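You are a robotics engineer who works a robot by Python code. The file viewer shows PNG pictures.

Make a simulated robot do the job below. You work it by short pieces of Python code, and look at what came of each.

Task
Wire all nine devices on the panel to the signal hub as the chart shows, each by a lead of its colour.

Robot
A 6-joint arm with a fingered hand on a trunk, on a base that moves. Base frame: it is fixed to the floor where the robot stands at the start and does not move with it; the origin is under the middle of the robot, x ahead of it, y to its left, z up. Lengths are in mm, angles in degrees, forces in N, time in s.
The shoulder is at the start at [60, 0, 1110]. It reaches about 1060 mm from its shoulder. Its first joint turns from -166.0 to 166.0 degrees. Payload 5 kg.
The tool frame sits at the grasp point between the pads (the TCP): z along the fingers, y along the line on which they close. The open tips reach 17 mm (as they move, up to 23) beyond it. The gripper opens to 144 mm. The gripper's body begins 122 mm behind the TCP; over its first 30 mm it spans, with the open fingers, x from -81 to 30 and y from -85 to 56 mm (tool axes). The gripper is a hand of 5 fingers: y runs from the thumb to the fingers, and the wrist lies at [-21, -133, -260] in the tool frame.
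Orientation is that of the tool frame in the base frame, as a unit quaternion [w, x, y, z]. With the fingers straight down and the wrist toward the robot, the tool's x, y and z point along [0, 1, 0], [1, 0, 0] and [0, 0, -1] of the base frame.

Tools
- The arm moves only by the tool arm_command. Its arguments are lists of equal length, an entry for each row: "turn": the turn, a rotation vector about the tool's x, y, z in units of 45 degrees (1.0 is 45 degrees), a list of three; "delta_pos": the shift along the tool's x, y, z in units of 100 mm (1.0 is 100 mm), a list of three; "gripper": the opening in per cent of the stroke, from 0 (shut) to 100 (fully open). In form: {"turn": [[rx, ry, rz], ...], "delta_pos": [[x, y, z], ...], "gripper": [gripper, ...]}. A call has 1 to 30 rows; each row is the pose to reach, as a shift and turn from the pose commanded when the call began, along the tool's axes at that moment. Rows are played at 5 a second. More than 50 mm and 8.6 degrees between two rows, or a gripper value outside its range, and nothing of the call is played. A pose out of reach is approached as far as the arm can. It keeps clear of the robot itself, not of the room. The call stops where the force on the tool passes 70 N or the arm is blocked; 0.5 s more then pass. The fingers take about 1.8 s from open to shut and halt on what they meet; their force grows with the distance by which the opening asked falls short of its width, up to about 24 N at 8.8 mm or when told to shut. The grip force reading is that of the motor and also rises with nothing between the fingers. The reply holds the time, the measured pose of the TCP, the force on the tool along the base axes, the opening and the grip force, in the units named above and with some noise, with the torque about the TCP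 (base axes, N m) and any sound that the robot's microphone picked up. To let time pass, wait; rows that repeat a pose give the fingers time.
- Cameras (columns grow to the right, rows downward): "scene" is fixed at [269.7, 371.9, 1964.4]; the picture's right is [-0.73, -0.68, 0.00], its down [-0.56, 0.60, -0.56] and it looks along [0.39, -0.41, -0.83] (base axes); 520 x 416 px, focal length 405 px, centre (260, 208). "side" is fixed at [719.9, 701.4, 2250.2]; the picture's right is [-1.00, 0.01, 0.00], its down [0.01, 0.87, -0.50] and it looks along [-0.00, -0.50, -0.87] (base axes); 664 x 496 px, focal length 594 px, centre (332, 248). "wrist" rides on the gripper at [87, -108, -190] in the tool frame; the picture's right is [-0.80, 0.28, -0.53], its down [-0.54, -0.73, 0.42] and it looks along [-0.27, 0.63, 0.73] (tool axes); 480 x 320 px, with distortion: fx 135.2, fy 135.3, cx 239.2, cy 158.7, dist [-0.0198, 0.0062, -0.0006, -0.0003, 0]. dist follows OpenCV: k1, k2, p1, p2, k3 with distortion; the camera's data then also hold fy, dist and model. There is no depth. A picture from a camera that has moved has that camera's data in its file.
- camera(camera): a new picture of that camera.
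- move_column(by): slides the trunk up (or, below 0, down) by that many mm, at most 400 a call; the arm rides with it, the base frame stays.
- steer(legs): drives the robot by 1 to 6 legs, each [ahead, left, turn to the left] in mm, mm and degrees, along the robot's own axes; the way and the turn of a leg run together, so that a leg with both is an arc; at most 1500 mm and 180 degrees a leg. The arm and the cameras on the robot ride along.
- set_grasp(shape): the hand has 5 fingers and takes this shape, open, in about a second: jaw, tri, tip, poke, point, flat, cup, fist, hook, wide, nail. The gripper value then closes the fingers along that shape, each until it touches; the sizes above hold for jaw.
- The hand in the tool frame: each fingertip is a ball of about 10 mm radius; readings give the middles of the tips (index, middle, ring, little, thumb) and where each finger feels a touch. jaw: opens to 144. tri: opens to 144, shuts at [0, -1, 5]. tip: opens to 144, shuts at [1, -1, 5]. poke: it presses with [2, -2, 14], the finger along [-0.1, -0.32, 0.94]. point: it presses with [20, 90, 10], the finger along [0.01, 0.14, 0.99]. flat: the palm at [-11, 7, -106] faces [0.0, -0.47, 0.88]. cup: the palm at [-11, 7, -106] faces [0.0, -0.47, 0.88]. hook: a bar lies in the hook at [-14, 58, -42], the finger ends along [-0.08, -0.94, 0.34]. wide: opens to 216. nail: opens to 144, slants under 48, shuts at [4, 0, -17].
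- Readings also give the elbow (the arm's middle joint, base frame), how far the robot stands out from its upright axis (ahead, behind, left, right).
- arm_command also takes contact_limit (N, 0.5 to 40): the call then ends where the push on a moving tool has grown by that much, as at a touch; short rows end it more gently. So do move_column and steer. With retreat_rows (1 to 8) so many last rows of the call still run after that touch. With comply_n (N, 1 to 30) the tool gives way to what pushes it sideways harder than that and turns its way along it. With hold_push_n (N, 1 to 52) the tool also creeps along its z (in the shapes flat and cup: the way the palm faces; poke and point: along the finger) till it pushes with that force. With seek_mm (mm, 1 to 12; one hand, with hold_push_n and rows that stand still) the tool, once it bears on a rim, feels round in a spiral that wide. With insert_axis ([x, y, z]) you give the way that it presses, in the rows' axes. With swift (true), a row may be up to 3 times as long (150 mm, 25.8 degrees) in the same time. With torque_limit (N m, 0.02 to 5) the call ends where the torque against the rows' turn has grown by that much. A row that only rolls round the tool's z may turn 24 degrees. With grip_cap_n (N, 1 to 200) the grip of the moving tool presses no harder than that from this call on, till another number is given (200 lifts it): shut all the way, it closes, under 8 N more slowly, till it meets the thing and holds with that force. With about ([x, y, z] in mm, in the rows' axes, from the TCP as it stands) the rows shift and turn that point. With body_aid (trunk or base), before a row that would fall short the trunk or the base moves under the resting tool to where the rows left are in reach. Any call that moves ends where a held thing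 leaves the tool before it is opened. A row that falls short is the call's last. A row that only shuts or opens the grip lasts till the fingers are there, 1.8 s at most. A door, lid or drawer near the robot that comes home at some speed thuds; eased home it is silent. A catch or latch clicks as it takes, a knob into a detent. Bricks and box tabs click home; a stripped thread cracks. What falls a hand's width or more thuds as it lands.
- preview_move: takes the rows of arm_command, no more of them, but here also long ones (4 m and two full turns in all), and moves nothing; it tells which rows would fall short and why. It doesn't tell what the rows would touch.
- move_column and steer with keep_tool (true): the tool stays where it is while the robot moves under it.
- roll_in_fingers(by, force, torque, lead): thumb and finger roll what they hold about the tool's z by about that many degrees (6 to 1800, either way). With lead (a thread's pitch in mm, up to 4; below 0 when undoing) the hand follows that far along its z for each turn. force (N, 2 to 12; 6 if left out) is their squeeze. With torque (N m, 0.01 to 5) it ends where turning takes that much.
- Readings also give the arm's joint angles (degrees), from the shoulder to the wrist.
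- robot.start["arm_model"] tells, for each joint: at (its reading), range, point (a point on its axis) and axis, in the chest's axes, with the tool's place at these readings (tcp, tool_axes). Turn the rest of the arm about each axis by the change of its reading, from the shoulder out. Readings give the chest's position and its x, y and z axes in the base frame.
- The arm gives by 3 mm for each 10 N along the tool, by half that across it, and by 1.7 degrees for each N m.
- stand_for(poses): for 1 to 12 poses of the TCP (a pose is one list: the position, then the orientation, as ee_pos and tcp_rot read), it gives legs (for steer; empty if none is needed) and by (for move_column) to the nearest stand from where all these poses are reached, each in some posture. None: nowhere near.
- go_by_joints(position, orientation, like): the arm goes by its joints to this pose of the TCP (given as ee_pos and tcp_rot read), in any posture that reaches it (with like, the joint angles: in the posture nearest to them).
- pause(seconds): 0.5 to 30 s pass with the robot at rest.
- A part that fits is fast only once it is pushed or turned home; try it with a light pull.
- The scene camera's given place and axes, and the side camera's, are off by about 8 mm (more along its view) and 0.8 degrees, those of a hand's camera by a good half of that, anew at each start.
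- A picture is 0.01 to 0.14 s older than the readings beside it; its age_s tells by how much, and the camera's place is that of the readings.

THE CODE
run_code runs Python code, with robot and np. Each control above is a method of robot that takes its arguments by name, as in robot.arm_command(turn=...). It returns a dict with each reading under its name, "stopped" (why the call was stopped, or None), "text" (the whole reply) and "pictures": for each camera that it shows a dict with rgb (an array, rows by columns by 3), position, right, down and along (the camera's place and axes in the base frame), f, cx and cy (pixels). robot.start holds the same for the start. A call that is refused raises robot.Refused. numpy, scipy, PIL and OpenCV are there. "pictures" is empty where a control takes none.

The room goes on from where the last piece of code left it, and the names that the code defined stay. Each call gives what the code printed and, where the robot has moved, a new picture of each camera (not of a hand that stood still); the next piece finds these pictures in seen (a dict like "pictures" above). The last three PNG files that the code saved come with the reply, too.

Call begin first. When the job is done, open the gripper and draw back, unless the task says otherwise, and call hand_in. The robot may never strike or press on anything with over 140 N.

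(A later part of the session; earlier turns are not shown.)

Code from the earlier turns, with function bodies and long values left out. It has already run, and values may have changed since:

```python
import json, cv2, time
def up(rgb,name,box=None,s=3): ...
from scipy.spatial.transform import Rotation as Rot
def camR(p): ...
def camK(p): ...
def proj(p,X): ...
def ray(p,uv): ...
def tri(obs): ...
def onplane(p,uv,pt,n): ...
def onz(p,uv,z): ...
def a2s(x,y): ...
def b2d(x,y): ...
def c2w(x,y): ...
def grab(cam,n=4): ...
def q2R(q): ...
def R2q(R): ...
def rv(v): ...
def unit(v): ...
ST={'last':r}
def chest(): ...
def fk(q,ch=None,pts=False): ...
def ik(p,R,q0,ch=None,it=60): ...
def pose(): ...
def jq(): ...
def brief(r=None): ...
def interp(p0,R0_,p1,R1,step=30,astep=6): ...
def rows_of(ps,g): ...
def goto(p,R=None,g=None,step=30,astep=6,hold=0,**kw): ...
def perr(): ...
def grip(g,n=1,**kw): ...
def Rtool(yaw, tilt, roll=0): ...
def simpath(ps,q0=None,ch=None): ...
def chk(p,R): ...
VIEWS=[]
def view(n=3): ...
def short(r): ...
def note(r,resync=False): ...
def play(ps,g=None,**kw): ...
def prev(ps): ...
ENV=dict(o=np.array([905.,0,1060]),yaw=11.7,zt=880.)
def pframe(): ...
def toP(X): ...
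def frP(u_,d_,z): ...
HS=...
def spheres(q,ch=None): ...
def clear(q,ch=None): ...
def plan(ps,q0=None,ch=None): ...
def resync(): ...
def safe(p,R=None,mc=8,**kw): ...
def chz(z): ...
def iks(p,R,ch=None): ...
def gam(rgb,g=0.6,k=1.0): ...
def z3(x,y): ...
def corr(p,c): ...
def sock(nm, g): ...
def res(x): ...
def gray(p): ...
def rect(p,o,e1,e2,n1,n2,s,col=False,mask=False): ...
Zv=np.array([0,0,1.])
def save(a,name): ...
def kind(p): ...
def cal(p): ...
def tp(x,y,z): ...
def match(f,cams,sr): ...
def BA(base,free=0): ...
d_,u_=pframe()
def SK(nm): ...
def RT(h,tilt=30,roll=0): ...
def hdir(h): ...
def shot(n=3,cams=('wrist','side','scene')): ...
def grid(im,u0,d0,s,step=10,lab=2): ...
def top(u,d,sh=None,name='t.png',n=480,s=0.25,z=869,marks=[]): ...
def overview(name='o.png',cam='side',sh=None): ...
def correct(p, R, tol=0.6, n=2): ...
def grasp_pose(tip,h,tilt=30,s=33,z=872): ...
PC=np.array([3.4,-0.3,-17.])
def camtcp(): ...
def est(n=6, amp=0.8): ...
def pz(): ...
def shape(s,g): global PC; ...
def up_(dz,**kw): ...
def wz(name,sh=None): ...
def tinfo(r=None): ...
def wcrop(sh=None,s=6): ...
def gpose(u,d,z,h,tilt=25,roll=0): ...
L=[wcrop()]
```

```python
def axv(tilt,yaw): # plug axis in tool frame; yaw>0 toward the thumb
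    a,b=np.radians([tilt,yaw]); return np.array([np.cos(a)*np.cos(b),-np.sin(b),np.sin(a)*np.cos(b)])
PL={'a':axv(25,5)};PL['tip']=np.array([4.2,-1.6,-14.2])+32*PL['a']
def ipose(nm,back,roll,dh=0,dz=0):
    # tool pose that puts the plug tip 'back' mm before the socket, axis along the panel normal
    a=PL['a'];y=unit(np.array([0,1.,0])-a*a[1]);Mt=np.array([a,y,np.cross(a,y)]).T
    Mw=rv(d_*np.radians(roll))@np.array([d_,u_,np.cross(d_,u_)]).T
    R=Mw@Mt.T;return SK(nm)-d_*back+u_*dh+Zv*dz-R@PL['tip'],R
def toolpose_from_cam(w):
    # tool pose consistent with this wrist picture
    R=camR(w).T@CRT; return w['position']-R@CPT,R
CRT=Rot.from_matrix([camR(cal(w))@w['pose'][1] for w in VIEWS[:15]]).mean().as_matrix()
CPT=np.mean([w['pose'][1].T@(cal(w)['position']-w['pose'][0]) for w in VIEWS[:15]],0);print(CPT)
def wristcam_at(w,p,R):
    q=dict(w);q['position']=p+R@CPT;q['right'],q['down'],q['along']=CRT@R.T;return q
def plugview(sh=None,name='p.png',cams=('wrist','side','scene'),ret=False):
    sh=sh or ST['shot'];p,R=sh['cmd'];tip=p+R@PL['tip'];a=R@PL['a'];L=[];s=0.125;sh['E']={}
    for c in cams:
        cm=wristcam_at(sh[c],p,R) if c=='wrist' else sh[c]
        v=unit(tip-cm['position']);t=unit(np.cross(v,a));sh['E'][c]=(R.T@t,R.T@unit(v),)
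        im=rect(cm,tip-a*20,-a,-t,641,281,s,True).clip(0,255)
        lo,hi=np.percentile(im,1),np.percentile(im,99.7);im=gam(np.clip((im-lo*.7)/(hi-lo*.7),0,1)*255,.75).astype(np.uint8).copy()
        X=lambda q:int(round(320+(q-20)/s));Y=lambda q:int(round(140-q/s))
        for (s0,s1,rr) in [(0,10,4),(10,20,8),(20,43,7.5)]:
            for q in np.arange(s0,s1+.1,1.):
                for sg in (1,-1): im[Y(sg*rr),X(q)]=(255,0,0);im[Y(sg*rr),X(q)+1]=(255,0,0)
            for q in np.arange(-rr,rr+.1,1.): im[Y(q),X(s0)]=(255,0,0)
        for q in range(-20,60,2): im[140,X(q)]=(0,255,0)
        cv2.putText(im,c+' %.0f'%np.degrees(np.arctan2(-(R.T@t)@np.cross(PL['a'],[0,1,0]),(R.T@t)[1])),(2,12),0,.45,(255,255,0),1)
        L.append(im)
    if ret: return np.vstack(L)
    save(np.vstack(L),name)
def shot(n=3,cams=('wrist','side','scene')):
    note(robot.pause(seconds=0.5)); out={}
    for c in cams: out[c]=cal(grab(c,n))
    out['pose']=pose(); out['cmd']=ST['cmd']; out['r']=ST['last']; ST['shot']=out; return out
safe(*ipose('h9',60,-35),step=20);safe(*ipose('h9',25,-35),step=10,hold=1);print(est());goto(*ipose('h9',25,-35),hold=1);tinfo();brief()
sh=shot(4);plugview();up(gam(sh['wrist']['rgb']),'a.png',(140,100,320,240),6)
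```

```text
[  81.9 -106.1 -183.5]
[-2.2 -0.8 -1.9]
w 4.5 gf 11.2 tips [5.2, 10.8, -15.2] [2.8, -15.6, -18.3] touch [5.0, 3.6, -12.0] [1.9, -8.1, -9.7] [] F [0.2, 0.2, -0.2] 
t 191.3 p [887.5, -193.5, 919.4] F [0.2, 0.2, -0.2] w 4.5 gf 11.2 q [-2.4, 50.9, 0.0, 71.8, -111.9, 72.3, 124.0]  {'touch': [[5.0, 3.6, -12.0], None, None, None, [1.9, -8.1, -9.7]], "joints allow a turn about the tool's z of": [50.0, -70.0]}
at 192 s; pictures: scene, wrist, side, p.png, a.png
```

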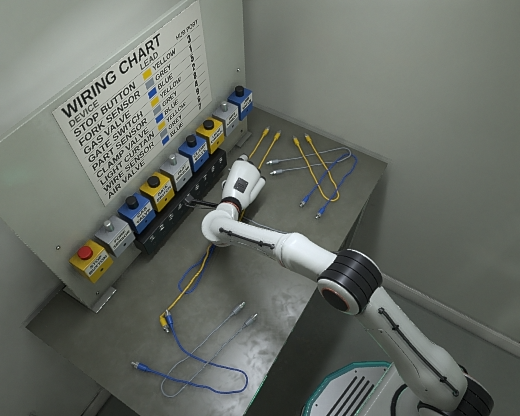

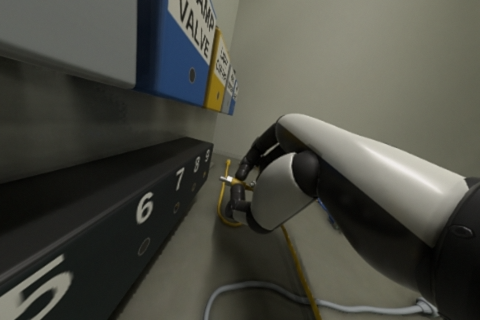

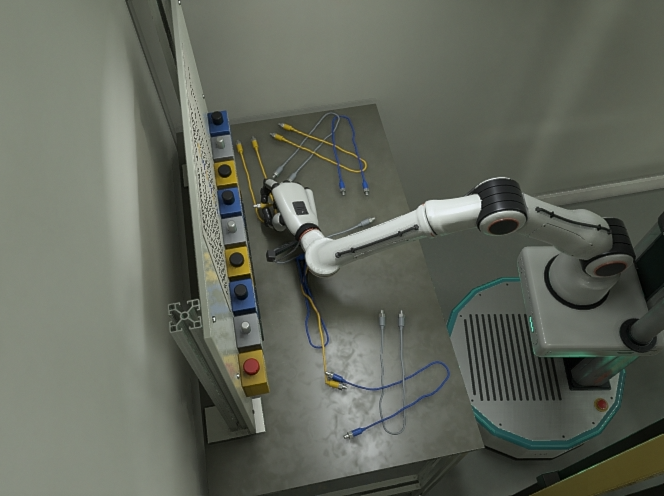

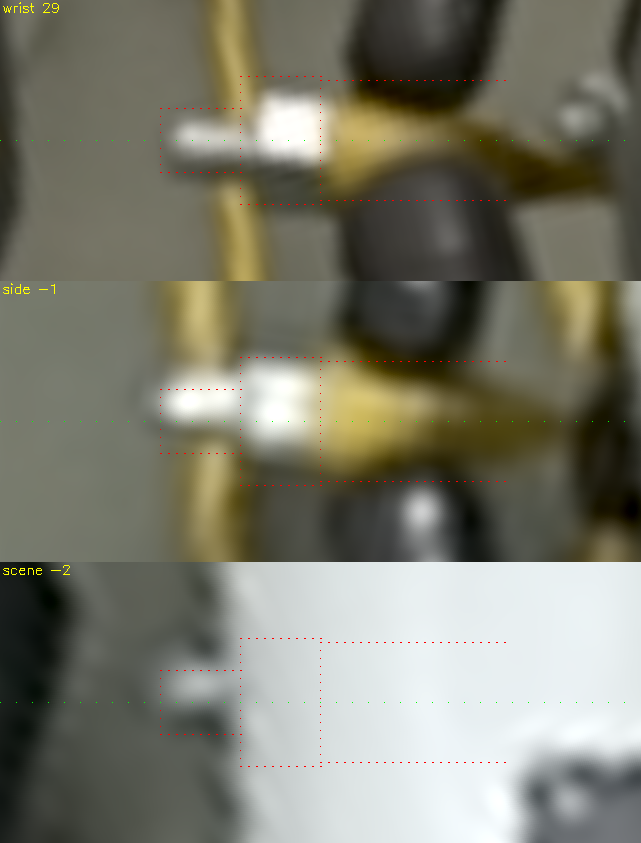

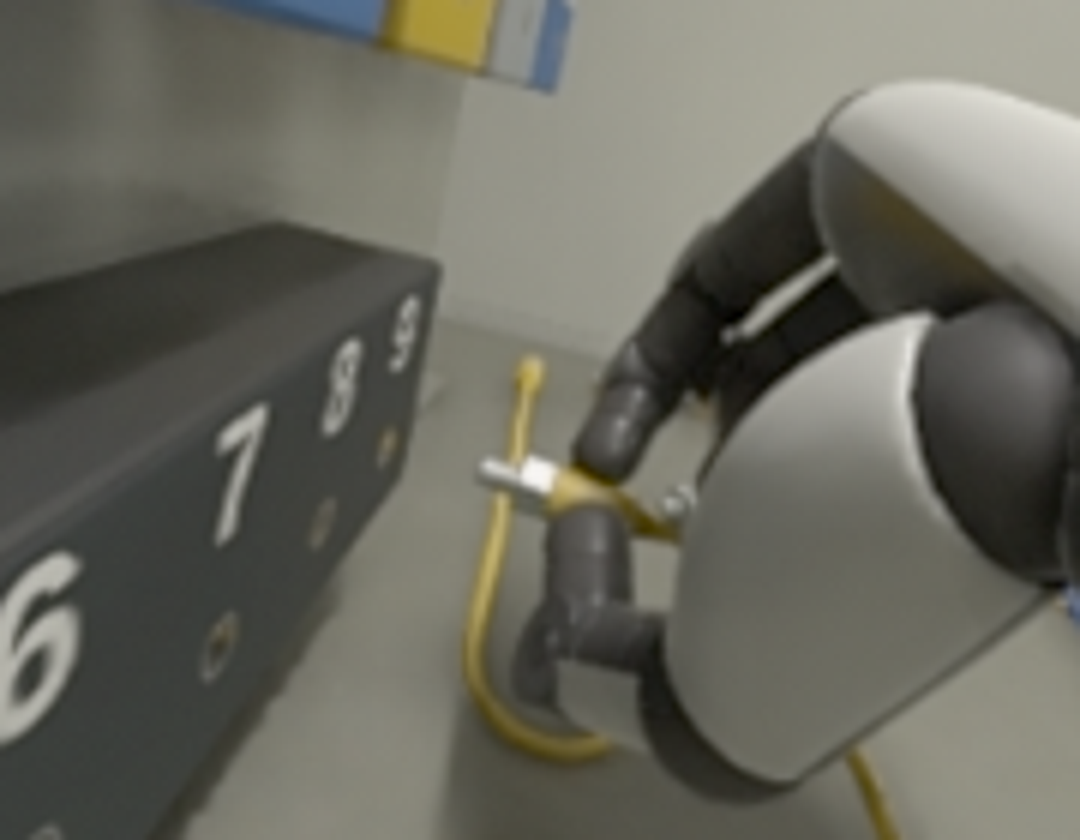

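```python
def touches(n=4):
    T=[]
    for i in range(n):
        r=note(robot.pause(seconds=0.5));t=r.get('touch')
        if t and t[0] and t[4]: T.append([t[0],t[4]])
    return np.mean(T,0)
def refit(ds,meas,sh=None,T=None,sb=1.0):
    # meas: {cam:[(s,t),...]} read off plugview; ds: how far the tip lies behind the drawn tip
    sh=sh or ST['shot'];a=PL['a'];y=unit(np.array([0,1.,0])-a*a[1]);z=np.cross(a,y);tip=PL['tip']
    A=[];b=[];cams=list(meas)
    def row(v,s,c=None):
        r=np.zeros(4+len(cams));r[0]=v@y;r[1]=v@z;r[2]=(v@y)*s;r[3]=(v@z)*s
        if c is not None: r[4+cams.index(c)]=1
        return r
    for c in cams:
        for s,t in meas[c]:
            w=1/(0.35 if c=='wrist' else 0.5);A.append(row(sh['E'][c][0],s,c)*w);b.append(t*w)
        r=np.zeros(4+len(cams));r[4+cams.index(c)]=1/(0.2 if c=='wrist' else sb);A.append(r);b.append(0)
    if T is not None:
        m=T.mean(0);s=(tip-m)@a
        for v,sg in ((y,0.5),(z,0.8)): A.append(row(v,s)/sg);b.append((m-tip)@v/sg)
    for k in (2,3): r=np.zeros(4+len(cams));r[k]=1/0.1;A.append(r);b.append(0)
    x=np.linalg.lstsq(np.array(A),np.array(b),rcond=None)[0]
    PL['tip']=tip+x[0]*y+x[1]*z-ds*a;PL['a']=unit(a-x[2]*y-x[3]*z);a=PL['a']
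    print('dy,dz',x[:2],'bias',x[4:],'tip',PL['tip'],'tilt %.1f yaw %.1f'%(np.degrees(np.arctan2(a[2],a[0])),-np.degrees(np.arcsin(a[1]))))
T=touches();print(T)
refit(0.7,{'wrist':[(5,-1.1),(15,-1.2),(55,-4.7)],'side':[(5,1.8),(22,0.9),(48,0)]},T=T)
plugview(name='p0.png')
goto(*ipose('h9',12,-35),hold=1);print(est(4));goto(*ipose('h9',6,-35),hold=1)
def tipP(): pm,Rm=pose();return toP(pm+Rm@PL['tip'])
def FP(r=None):
    r=r or ST['last'];f=np.array(r.get('mean force',r['contact_force']));return np.array([f@u_,f@d_,f[2]])
r=goto(*ipose('h9',-12,-35),step=1.5,contact_limit=4);print(r['stopped'],tipP(),FP());tinfo()
sh=shot(4);plugview()
```

```text
[[  3.8   4.  -11.3]
 [  1.1  -8.1  -9.9]]
dy,dz [0.9 2.3] bias [-0.1  1. ] tip [31.5 -3.4  1.1] tilt 21.0 yaw 2.4
[0.9 0.4 0.7]
stopped in row 7: the force on the tool changed by as much as was asked; the commanded pose now lies on the row's line, as far along as the tool got [169.1   0.8 928.8] [-0.7 -0.5  0.1]
w 4.5 gf 18.9 tips [4.8, 11.8, -15.6] [3.3, -15.9, -18.0] touch [1.8, 5.9, -10.1] [0.4, -8.9, -8.3] [] F [-0.6, 0.6, 0.1] stopped in row 7: the force on the tool changed by as much as was asked; the commanded pose now lies on the row's line, as far along as the tool got
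at 201 s; pictures: scene, wrist, side, p0.png, p.png
```

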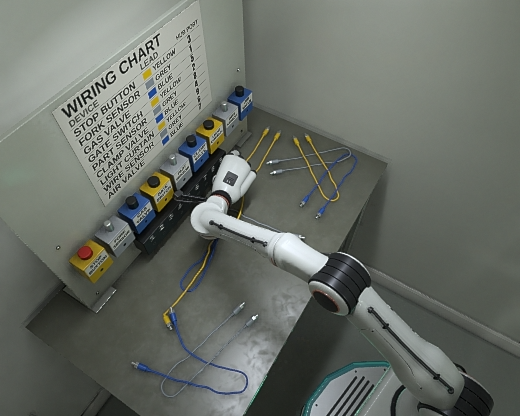

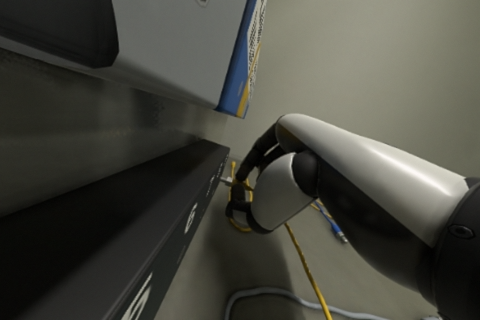

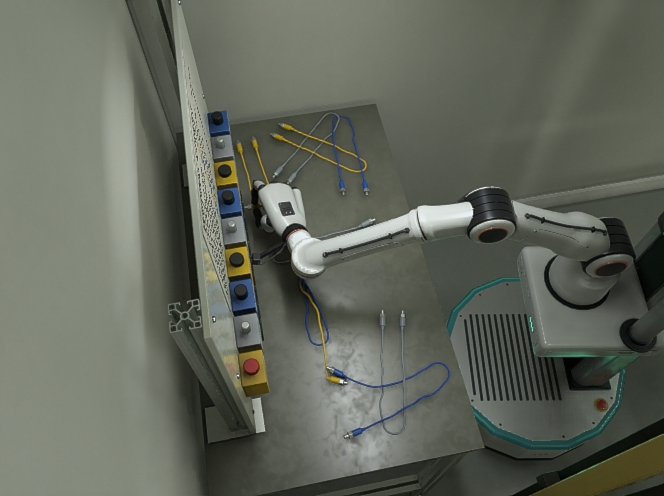

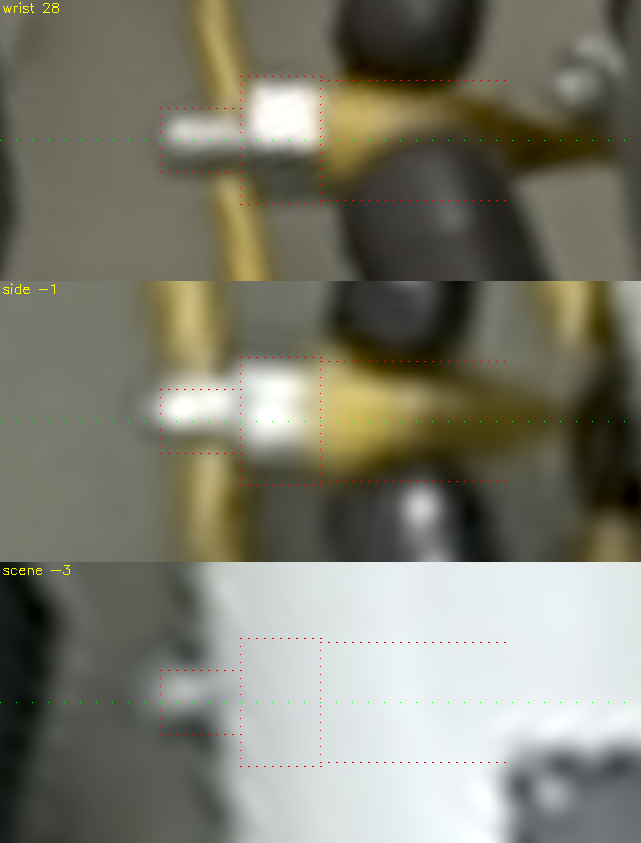

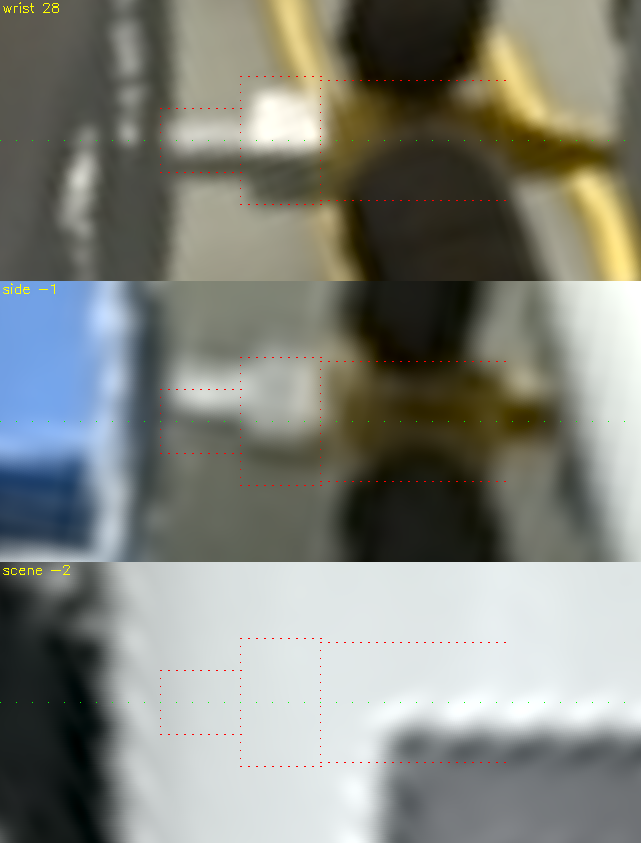

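```python
print('cam',toP(sh['wrist']['position']),clear(jq()),ST['last']['torque'])
up(gam(sh['side']['rgb']),'a.png',(220,170,340,290),7)
r=goto(ST['cmd'][0]-d_*30,step=6,hold=1);tinfo();print(est(4));T=touches();print(T)
sh=shot(4);plugview()
```

```text
cam [ -24.2  -13.3 1026.4] {'table': np.float64(47.31804932141711), 'dev': np.float64(-16.524748664371806), 'chart': np.float64(38.4752513356282), 'wall': np.float64(338.20296309962225), 'back': np.float64(133.4752513356282)} [-0.02, -0.02, -0.04]
w 3.6 gf 10.7 tips [4.6, 11.0, -14.6] [3.6, -16.3, -17.1] touch [2.4, 5.5, -11.1] [0.5, -8.4, -7.8] [] F [0.3, 0.6, -0.5] 
[-0.8  0.5  1.3]
[[  3.2   4.8 -10.6]
 [  0.1  -8.   -7.1]]
at 207 s; pictures: scene, wrist, side, a.png, p.png
```

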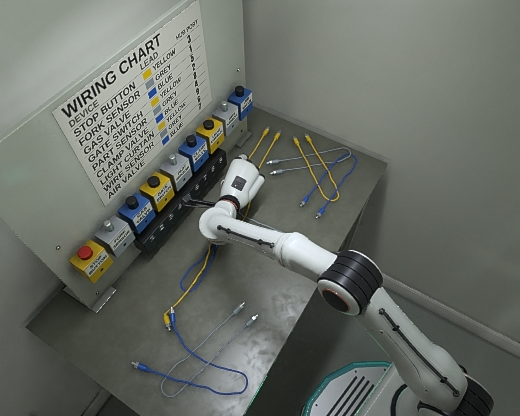

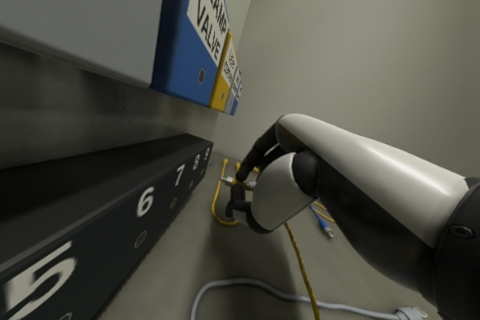

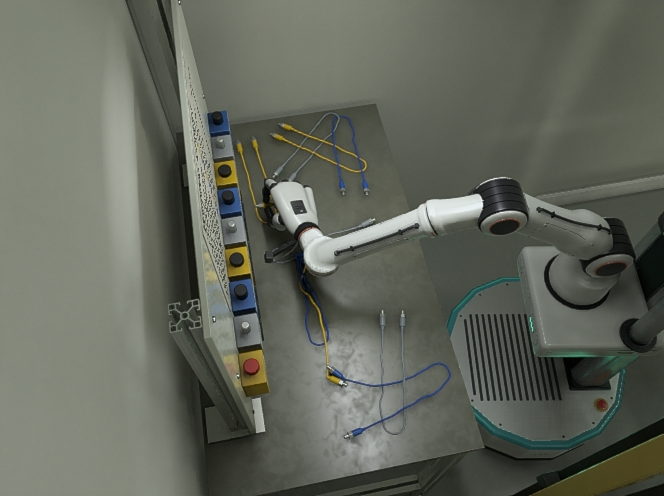

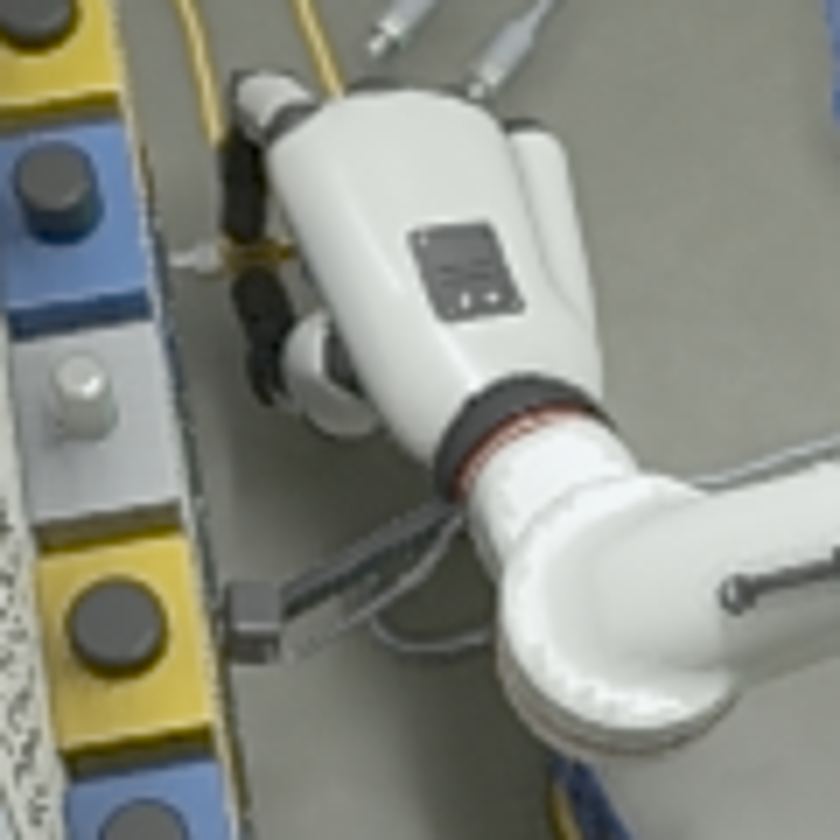

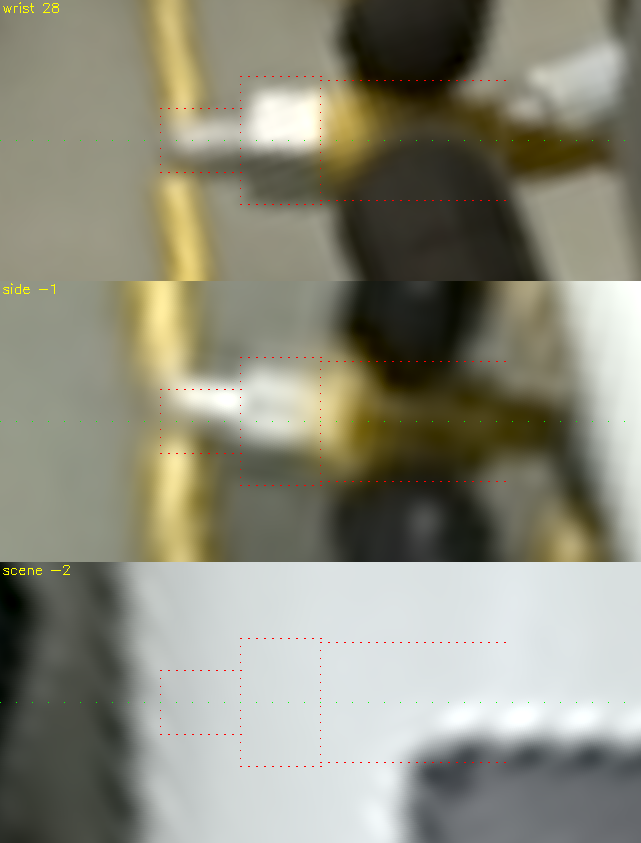

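```python
HS[18]=(84,-111,-189,20)
def clear(q,ch=None):
    Sp=spheres(q,ch);Y=toP(Sp[:,:3]);r=Sp[:,3]
    dz=np.where(Y[:,1]>-447-r,Y[:,2]-ENV['zt']-r,999)
    def box(u0,u1,d0,d1,z0,z1):
        return (np.linalg.norm(np.maximum(np.maximum(np.array([u0,d0,z0])-Y,Y-np.array([u1,d1,z1])),0),axis=1)-r).min()
    return dict(table=dz.min(),dev=min(box(-363,363,0,48,1022,1097),box(-345,345,8,42,1097,1126)),hub=box(-198,198,0,48,905,978),chart=box(-400,400,47,100,860,1560),wall=(545-Y[:,0]-r).min(),back=(150-Y[:,1]-r).min())
for nm,z in [('d1',1021),('d1',1110),('h1',1021),('h1',1110)]:
  for roll in (0,15,30):
    p,R=ipose(nm,-10,roll);q,e=ik(p,R,[-25,50,0,50,-40,70,90],chz(z));print(nm,z,roll,q,round(e,1),{k:round(v) for k,v in clear(q,chz(z)).items()})
safe(*gpose(130,-110,925,0,22,-25),step=12);tinfo()
safe(*gpose(-50,-130,915,0,22,-10),step=15,mc=0);tinfo()
safe(*gpose(-250,-120,915,0,22,0),step=15,mc=0);tinfo()
sh=shot();overview()
```

```text
d1 1021 0 [-33.7  57.9   0.   26.  -77.1 113.5  82.5] 31.0 {'table': 171, 'dev': 41, 'hub': 110, 'chart': 67, 'wall': 706, 'back': 167}
d1 1021 15 [-29.1  55.9   0.   25.2 -61.  108.9  83.6] 19.4 {'table': 166, 'dev': 31, 'hub': 100, 'chart': 54, 'wall': 694, 'back': 157}
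d1 1021 30 [-24.   69.    0.    2.  -54.  122.1  71.8] 6.6 {'table': 135, 'dev': 24, 'hub': 73, 'chart': 34, 'wall': 683, 'back': 137}
d1 1110 0 [-33.6  77.    0.    2.  -82.9 120.6  74.2] 9.7 {'table': 184, 'dev': 22, 'hub': 112, 'chart': 50, 'wall': 713, 'back': 145}
d1 1110 15 [-29.1  61.2   0.   27.1 -59.2 101.7  89.3] 0.0 {'table': 177, 'dev': 13, 'hub': 101, 'chart': 32, 'wall': 696, 'back': 135}
d1 1110 30 [-24.   53.5   0.   39.3 -38.9  88.7  92.8] 0.0 {'table': 165, 'dev': 13, 'hub': 85, 'chart': 32, 'wall': 679, 'back': 135}
h1 1021 0 [-21.7  52.5   0.   50.  -68.1  86.1  97. ] 0.0 {'table': 72, 'dev': -7, 'hub': 14, 'chart': 32, 'wall': 641, 'back': 135}
h1 1021 15 [-16.7  49.4   0.   51.5 -50.   79.7  92.8] 0.0 {'table': 62, 'dev': 4, 'hub': 13, 'chart': 32, 'wall': 633, 'back': 135}
h1 1021 30 [-11.1  48.2   0.   52.  -31.6  76.3  85.7] 0.0 {'table': 50, 'dev': 10, 'hub': 13, 'chart': 32, 'wall': 612, 'back': 135}
h1 1110 0 [-21.7  57.    0.   54.7 -67.5  77.8 106.9] 0.0 {'table': 72, 'dev': -7, 'hub': 14, 'chart': 32, 'wall': 641, 'back': 135}
h1 1110 15 [-16.7  53.2   0.   57.5 -48.7  69.1 101.7] 0.0 {'table': 62, 'dev': 4, 'hub': 13, 'chart': 32, 'wall': 633, 'back': 135}
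h1 1110 30 [-11.1  51.8   0.   58.4 -28.7  64.3  91.8] 0.0 {'table': 50, 'dev': 10, 'hub': 13, 'chart': 32, 'wall': 612, 'back': 135}
w 4.1 gf 11.3 tips [4.6, 11.0, -14.6] [3.4, -16.2, -18.3] touch [2.7, 4.3, -11.5] [0.5, -7.6, -8.0] [] F [0.4, -0.4, -0.5] 
w 4.4 gf 10.6 tips [4.7, 12.5, -14.9] [3.4, -16.2, -18.3] touch [1.7, 5.5, -11.2] [-0.2, -8.4, -8.4] [] F [-0.7, -0.4, -0.4] 
w 4.4 gf 10.8 tips [4.7, 12.5, -14.9] [3.4, -16.2, -18.3] touch [1.8, 4.9, -11.0] [0.9, -7.2, -8.4] [] F [0.4, 0.8, 1.0]
at 216 s; pictures: scene, wrist, side, o.png
```

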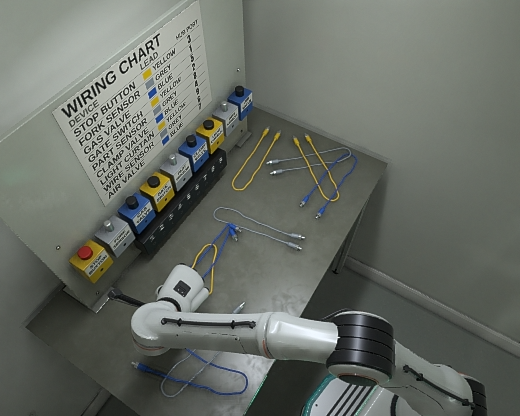

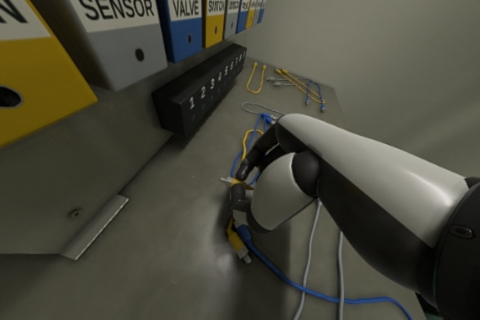

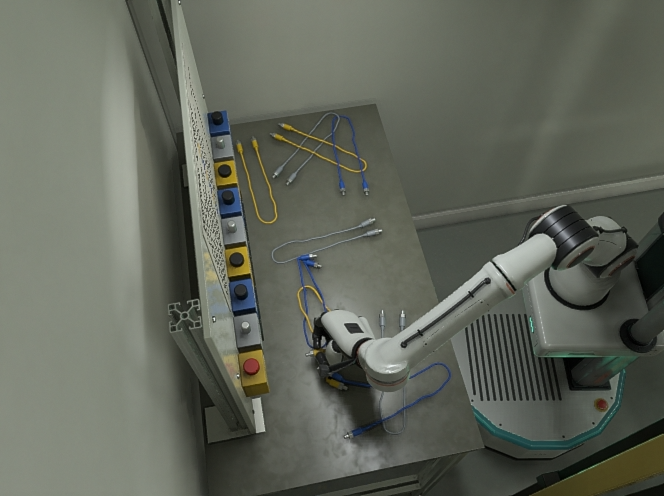

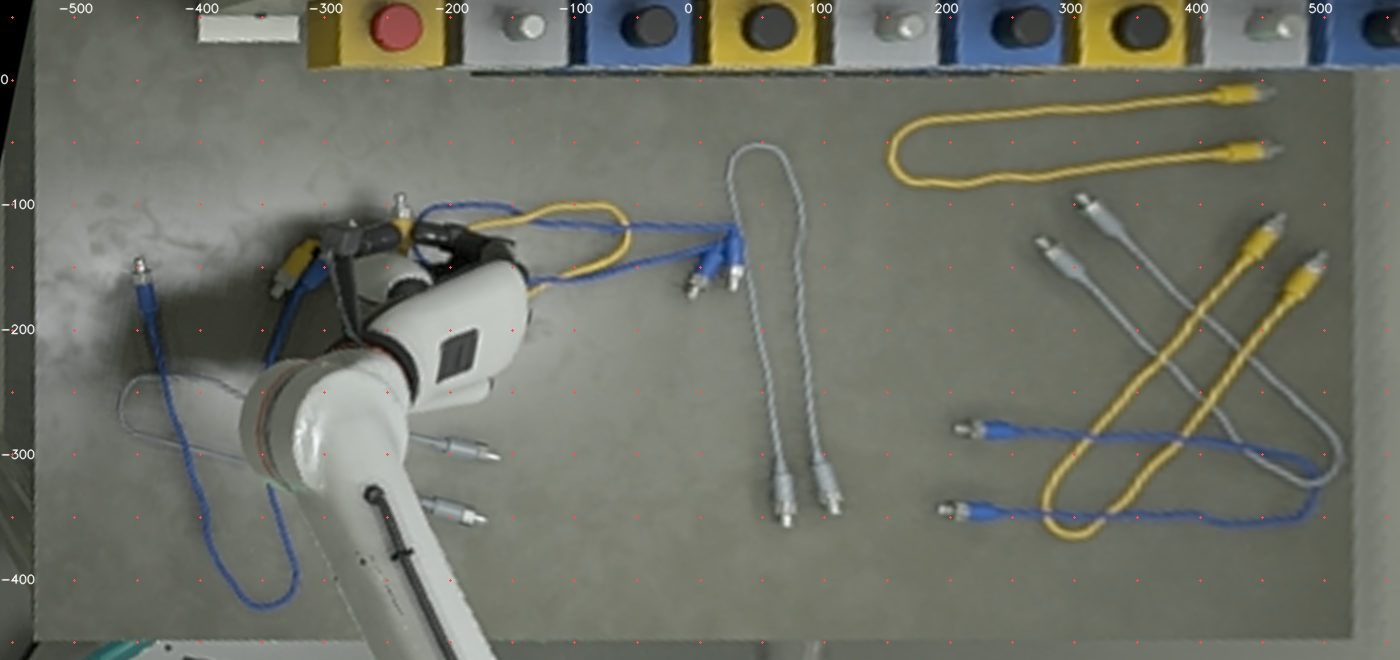

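```python
r=note(robot.move_column(by=130,keep_tool=True),True);brief();tinfo()
safe(*ipose('d1',90,10,dz=-60),step=15);tinfo()
safe(*ipose('d1',25,25),step=15,hold=1);print(est());goto(*ipose('d1',25,25),hold=1);brief()
T=touches();print(T)
sh=shot(4);plugview();up(gam(sh['wrist']['rgb']),'a.png',(140,100,320,240),6)
```

```text
t 221.4 p [744.0, 215.1, 897.2] F [0.0, -0.8, 0.3] w 4.4 gf 10.6 q [-30.8, 47.7, 0.0, 81.5, -70.6, 68.2, 130.1]  {'touch': [[1.5, 5.3, -9.7], None, None, None, [0.3, -8.5, -9.0]]}
w 4.4 gf 10.6 tips [4.7, 12.5, -14.9] [3.4, -16.2, -18.3] touch [1.5, 5.3, -9.7] [0.3, -8.5, -9.0] [] F [0.0, -0.8, 0.3] 
w 4.4 gf 10.8 tips [4.7, 12.5, -14.9] [3.3, -15.8, -17.7] touch [2.3, 5.2, -10.8] [-0.4, -9.1, -8.3] [] F [-0.1, -0.1, -0.6] 
[-0.8 -1.3 -0.2]
t 230.2 p [791.2, 307.2, 1033.3] F [0.8, -1.1, -0.9] w 3.6 gf 10.7 q [-26.5, 46.4, 0.0, 57.3, -41.1, 78.1, 102.8]  {'touch': [[0.7, 4.4, -10.5], None, None, None, [-0.1, -8.4, -6.4]], "joints allow a turn about the tool's z of": [20.0, -70.0]}
[[ 0.8  5.1 -8.9]
 [ 0.3 -8.2 -7.1]]
at 233 s; pictures: scene, wrist, side, p.png, a.png
```

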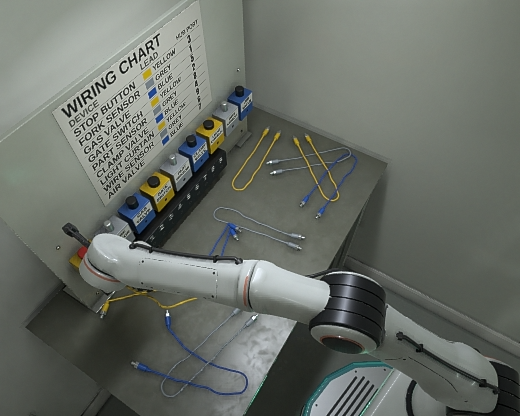

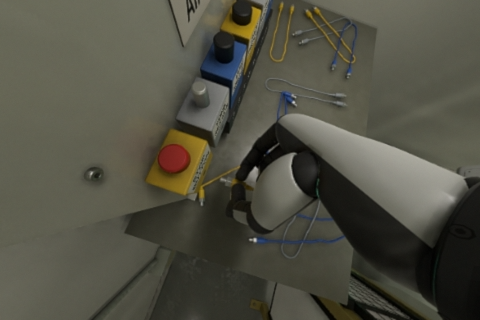

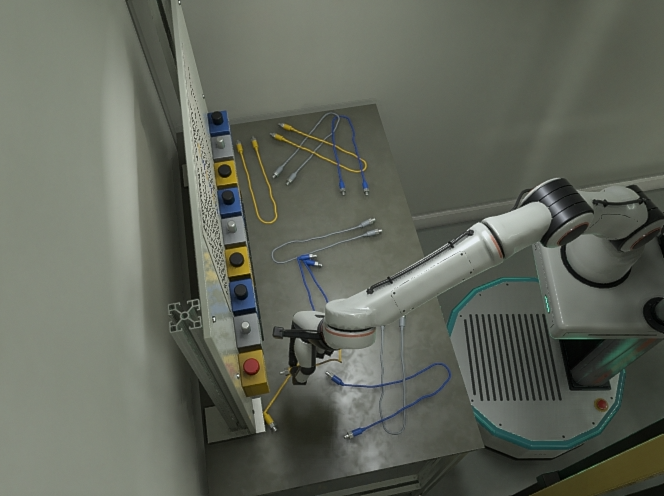

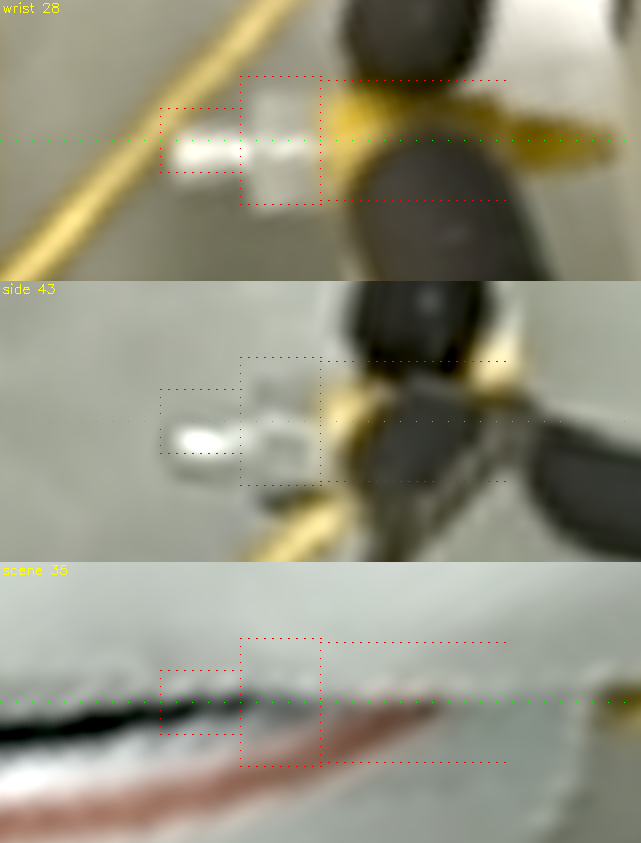

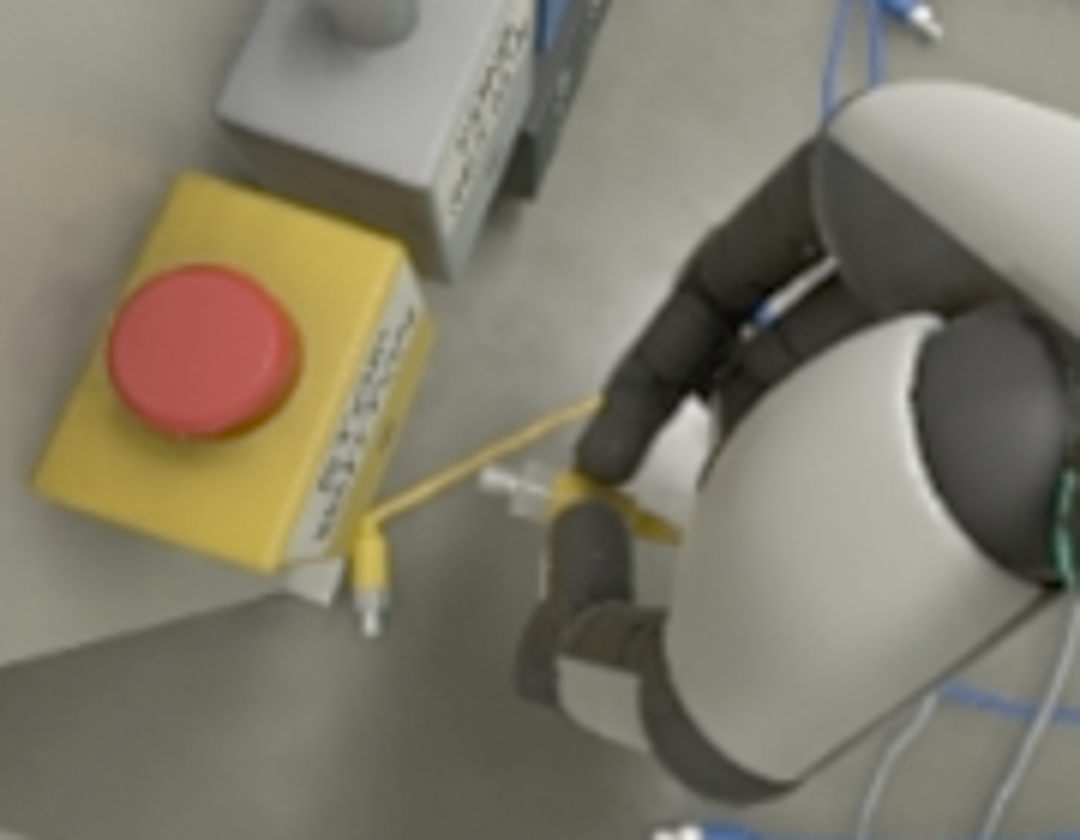

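```python
T2=T+np.cross(PL['a'],[0,1,0])*1.2
refit(1.0,{'wrist':[(5,-1.5),(15,-1.4),(55,-1.0)],'side':[(5,-3.2),(15,-2.7)]},T=T2)
goto(*ipose('d1',12,25),hold=1);print(est(4));goto(*ipose('d1',5,25),hold=1)
r=goto(*ipose('d1',-12,25),step=1.5,contact_limit=5);print(r['text']);print(tipP(),FP());tinfo()
sh=shot(4);plugview();up(gam(sh['wrist']['rgb']),'a.png',(180,140,280,220),10)
```

```text
dy,dz [0.8 4.9] bias [ 0.  -0.3] tip [28.9 -2.5  5.4] tilt 23.1 yaw 1.9
[-0.1  0.3  0.9]
clock: 238.5
ee_pos: [821.7, 307.4, 1040.2]
tcp_rot: [-0.23, 0.957, 0.026, 0.175]
contact_force: [-1.3, 4.5, 5.2]
torque: [0.08, 0.28, 0.18]
gripper_width: 1.6
gripper_force: 23.8
shape: nail
fingertips: [[13.2, 3.8, -19.1], [-11.6, -2.0, -82.6], [-36.5, -5.8, -93.0], [-53.3, -7.4, -101.2], [4.2, -11.4, -18.3]]
joint angles: [-26.0, 50.9, 0.0, 49.6, -42.0, 79.3, 102.7]
elbow: [330.2, 130.6, 1343.2]
joints allow a turn about the tool's z of: [10.0, -60.0]
trunk travel left (down, up): [-560.0, 30.0]
robot x, y, heading: [1.0, -0.7, 0.0]
stands out: [860.0, 319.0, 374.0, 319.0]
chest position: [1.1, -0.6, 1149.9]
chest axes: [[1.0, -0.0004, -0.0009], [0.0004, 1.0, -0.0007], [0.0009, 0.0007, 1.0]]
stopped in row 9: the force on the tool changed by as much as was asked; the commanded pose now lies on the row's line, as far along as the tool got
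[-324.4    4.  1046.8] [-4.7 -0.4  5.2]
w 1.6 gf 23.8 tips [13.2, 3.8, -19.1] [4.2, -11.4, -18.3] touch None None [] F [-1.3, 4.5, 5.2] stopped in row 9: the force on the tool changed by as much as was asked; the commanded pose now lies on the row's line, as far along as the tool got
at 239 s; pictures: scene, wrist, side, p.png, a.png
```

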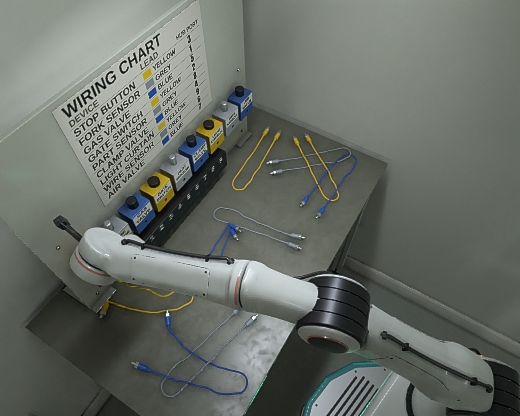

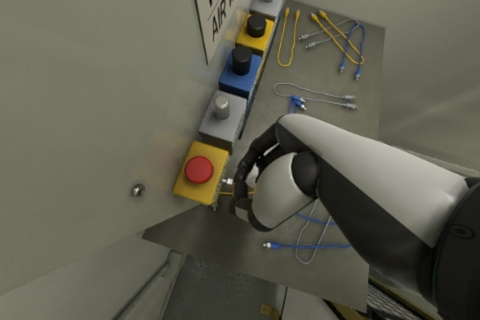

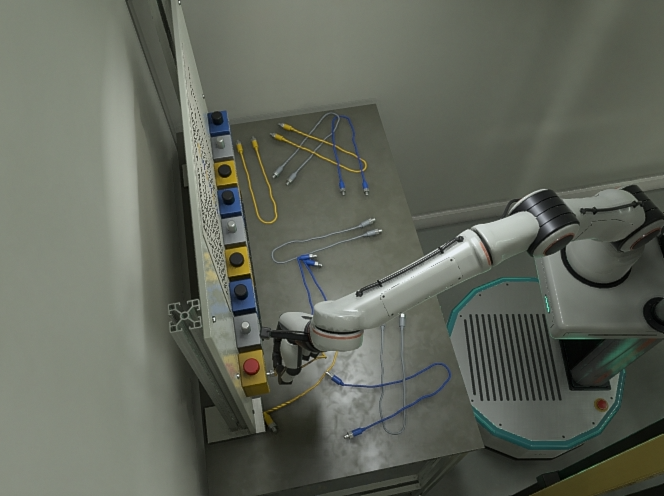

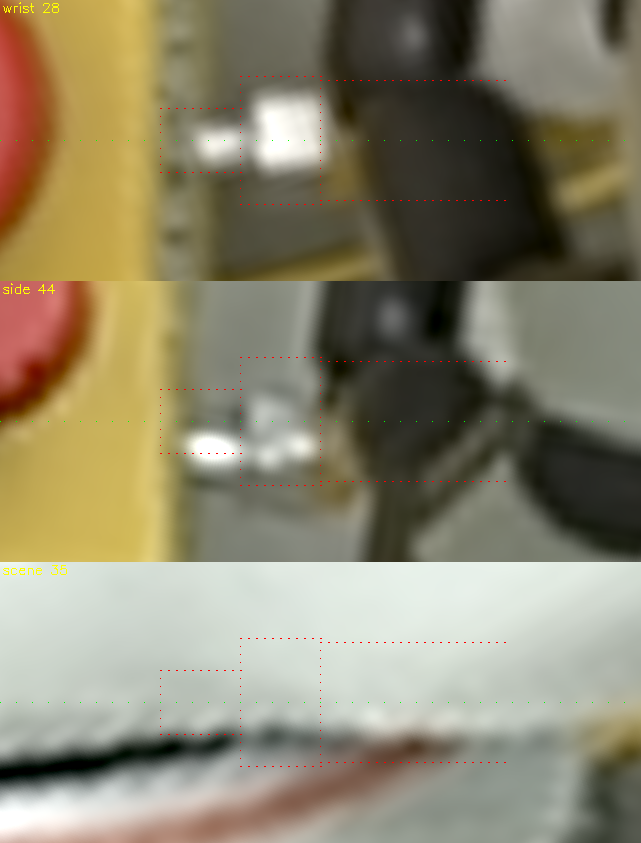

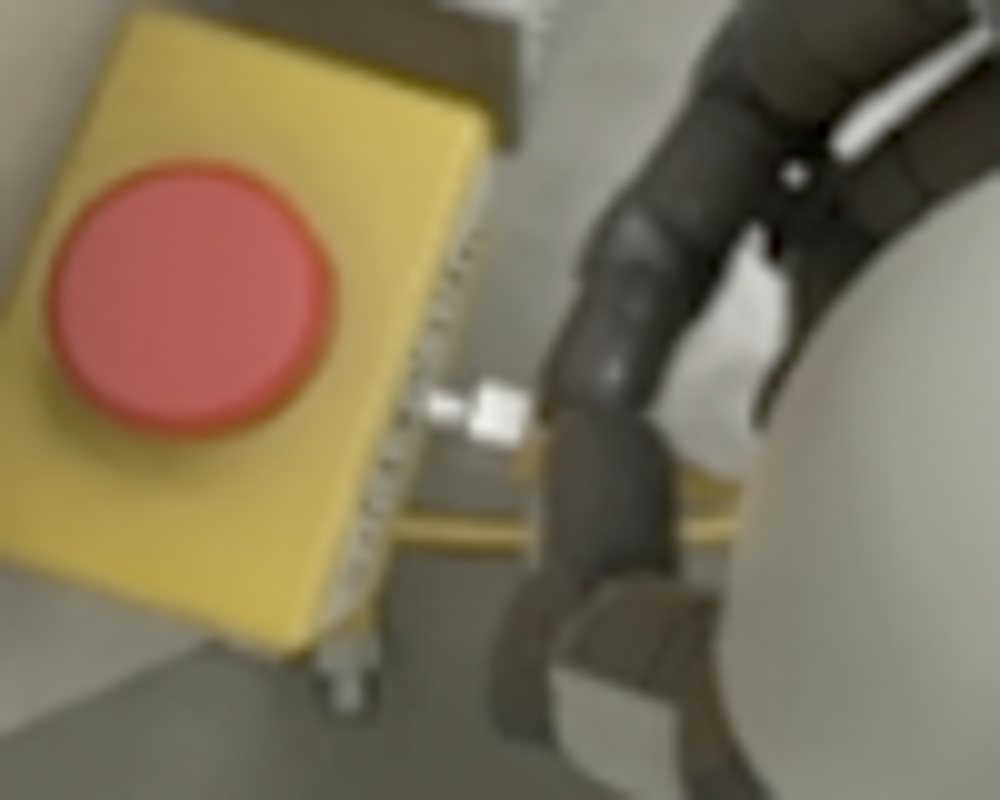

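```python
def sockview(nm,sh=None,name='s.png',cams=('wrist','side','scene'),ret=False):
    sh=sh or ST['shot'];X0=SK(nm);L=[];s=0.125
    for c in cams:
        cm=sh[c];v=unit(X0-cm['position']);t=unit(np.cross(v,d_))
        im=rect(cm,X0-d_*25,-d_,-t,641,241,s,True).clip(0,255)
        lo,hi=np.percentile(im,1),np.percentile(im,99.7);im=gam(np.clip((im-lo*.7)/(hi-lo*.7),0,1)*255,.75).astype(np.uint8).copy()
        X=lambda q:int(round(320+(q-25)/s))
        for q in range(-14,64,2): im[120,X(q)]=(0,255,0)
        for q in range(0,60,10):
            im[::6,X(q)]=(255,0,0);cv2.putText(im,str(q),(X(q)+2,235),0,.4,(255,255,0),1)
        cv2.putText(im,c+' '+nm,(2,12),0,.45,(255,255,0),1);L.append(im)
    if ret: return np.vstack(L)
    save(np.vstack(L),name)
sockview('d1',cams=('wrist','side'));up(gam(sh['side']['rgb']),'a.png',(245,340,325,410),12)
r=note(robot.pause(seconds=1));print(r['text'])
```

```text
clock: 240.0
ee_pos: [821.9, 310.9, 1040.1]
tcp_rot: [-0.227, 0.958, 0.031, 0.173]
contact_force: [-0.8, -0.3, 4.8]
mean force: [-0.81, -0.87, 3.57]
torque: [-0.03, 0.03, -0.01]
gripper_width: 0.4
gripper_force: 5.2
shape: nail
fingertips: [[6.1, 5.5, -17.9], [-12.1, -5.8, -72.2], [-35.1, -9.2, -84.2], [-52.1, -10.8, -92.2], [1.2, -12.3, -17.6]]
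joint angles: [-26.0, 51.3, 0.0, 48.7, -42.3, 80.0, 101.9]
elbow: [329.8, 132.3, 1340.2]
trunk travel left (down, up): [-560.0, 30.0]
robot x, y, heading: [1.2, -0.5, 0.0]
stands out: [838.0, 319.0, 376.0, 319.0]
chest position: [1.7, 1.5, 1150.4]
chest axes: [[1.0, 0.0, -0.0014], [0.0, 1.0, -0.0012], [0.0014, 0.0012, 1.0]]
at 240 s; pictures: scene, wrist, side, s.png, a.png
```

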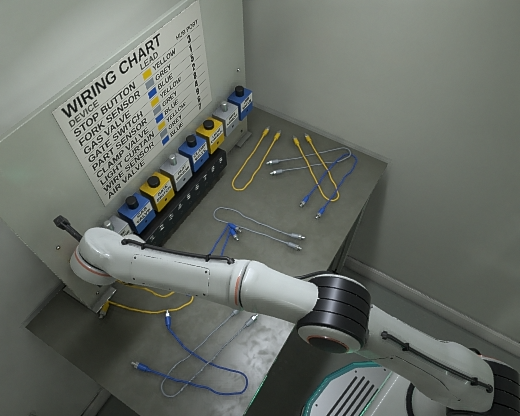

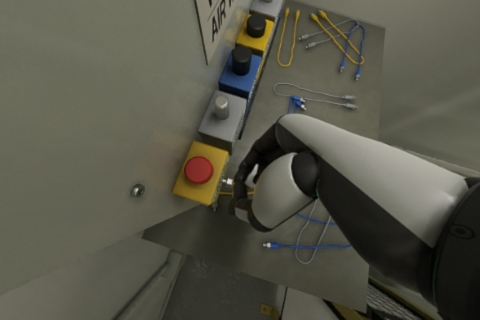

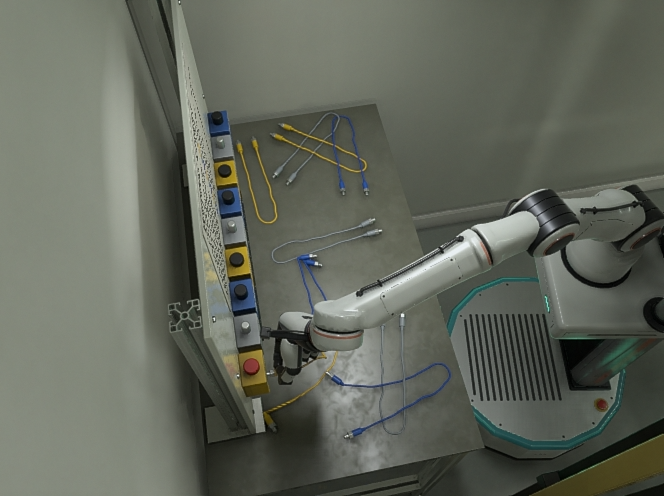

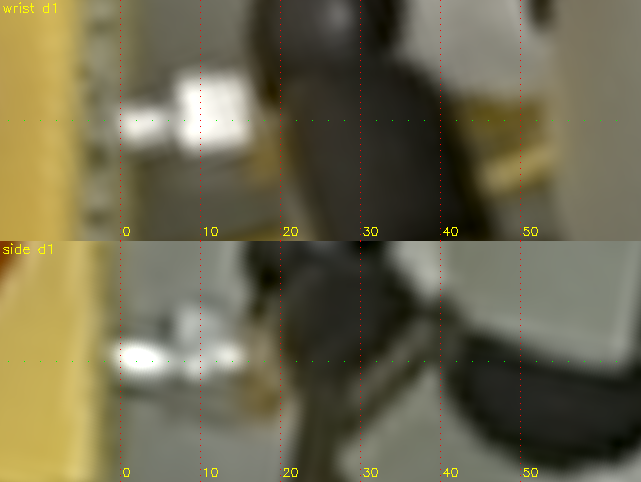

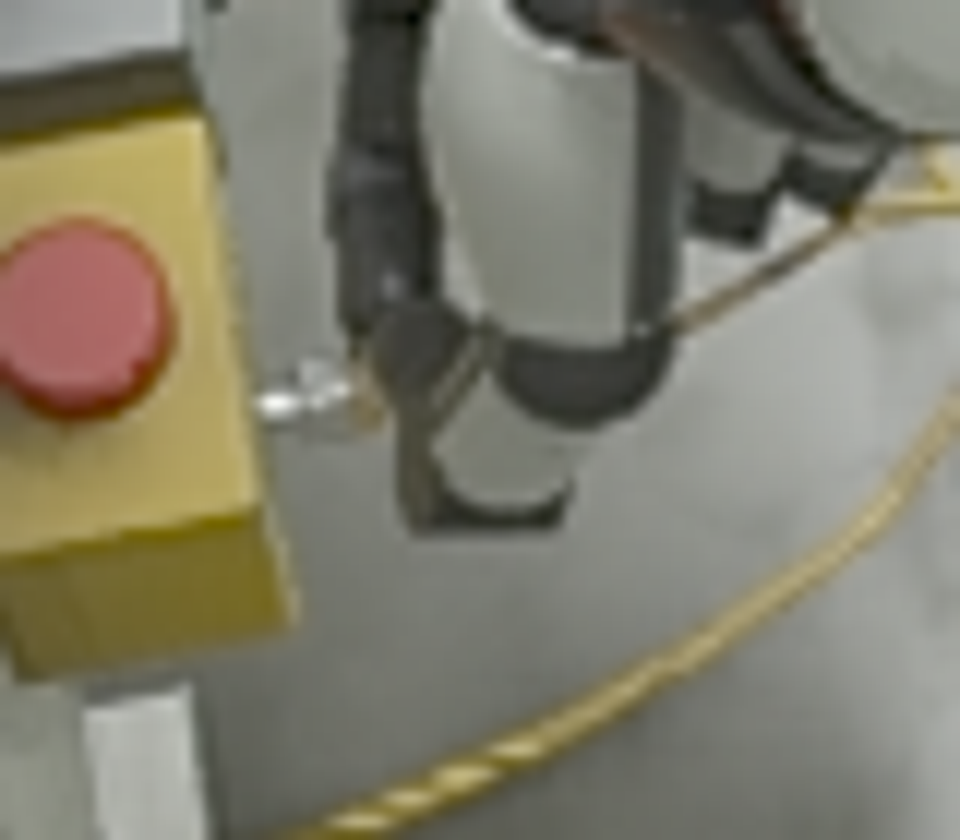

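```python
r=robot.arm_command(**rows_of([ST['cmd']]*6,[4,8,12,15,17,17]));note(r);ST['grip']=17;tinfo();print(tipP())
sh=shot();A=sockview('d1',cams=('wrist','side'),ret=True);save(A,'s.png');up(gam(sh['wrist']['rgb']),'a.png',(180,140,280,220),10)
```

```text
w 24.3 gf 0.1 tips [3.0, 22.8, -15.4] [3.3, -24.2, -17.6] touch None None [] F [-0.22, -0.07, 1.13] 
[-327.2    5.  1044.7]
at 243 s; pictures: scene, wrist, side, s.png, a.png
```

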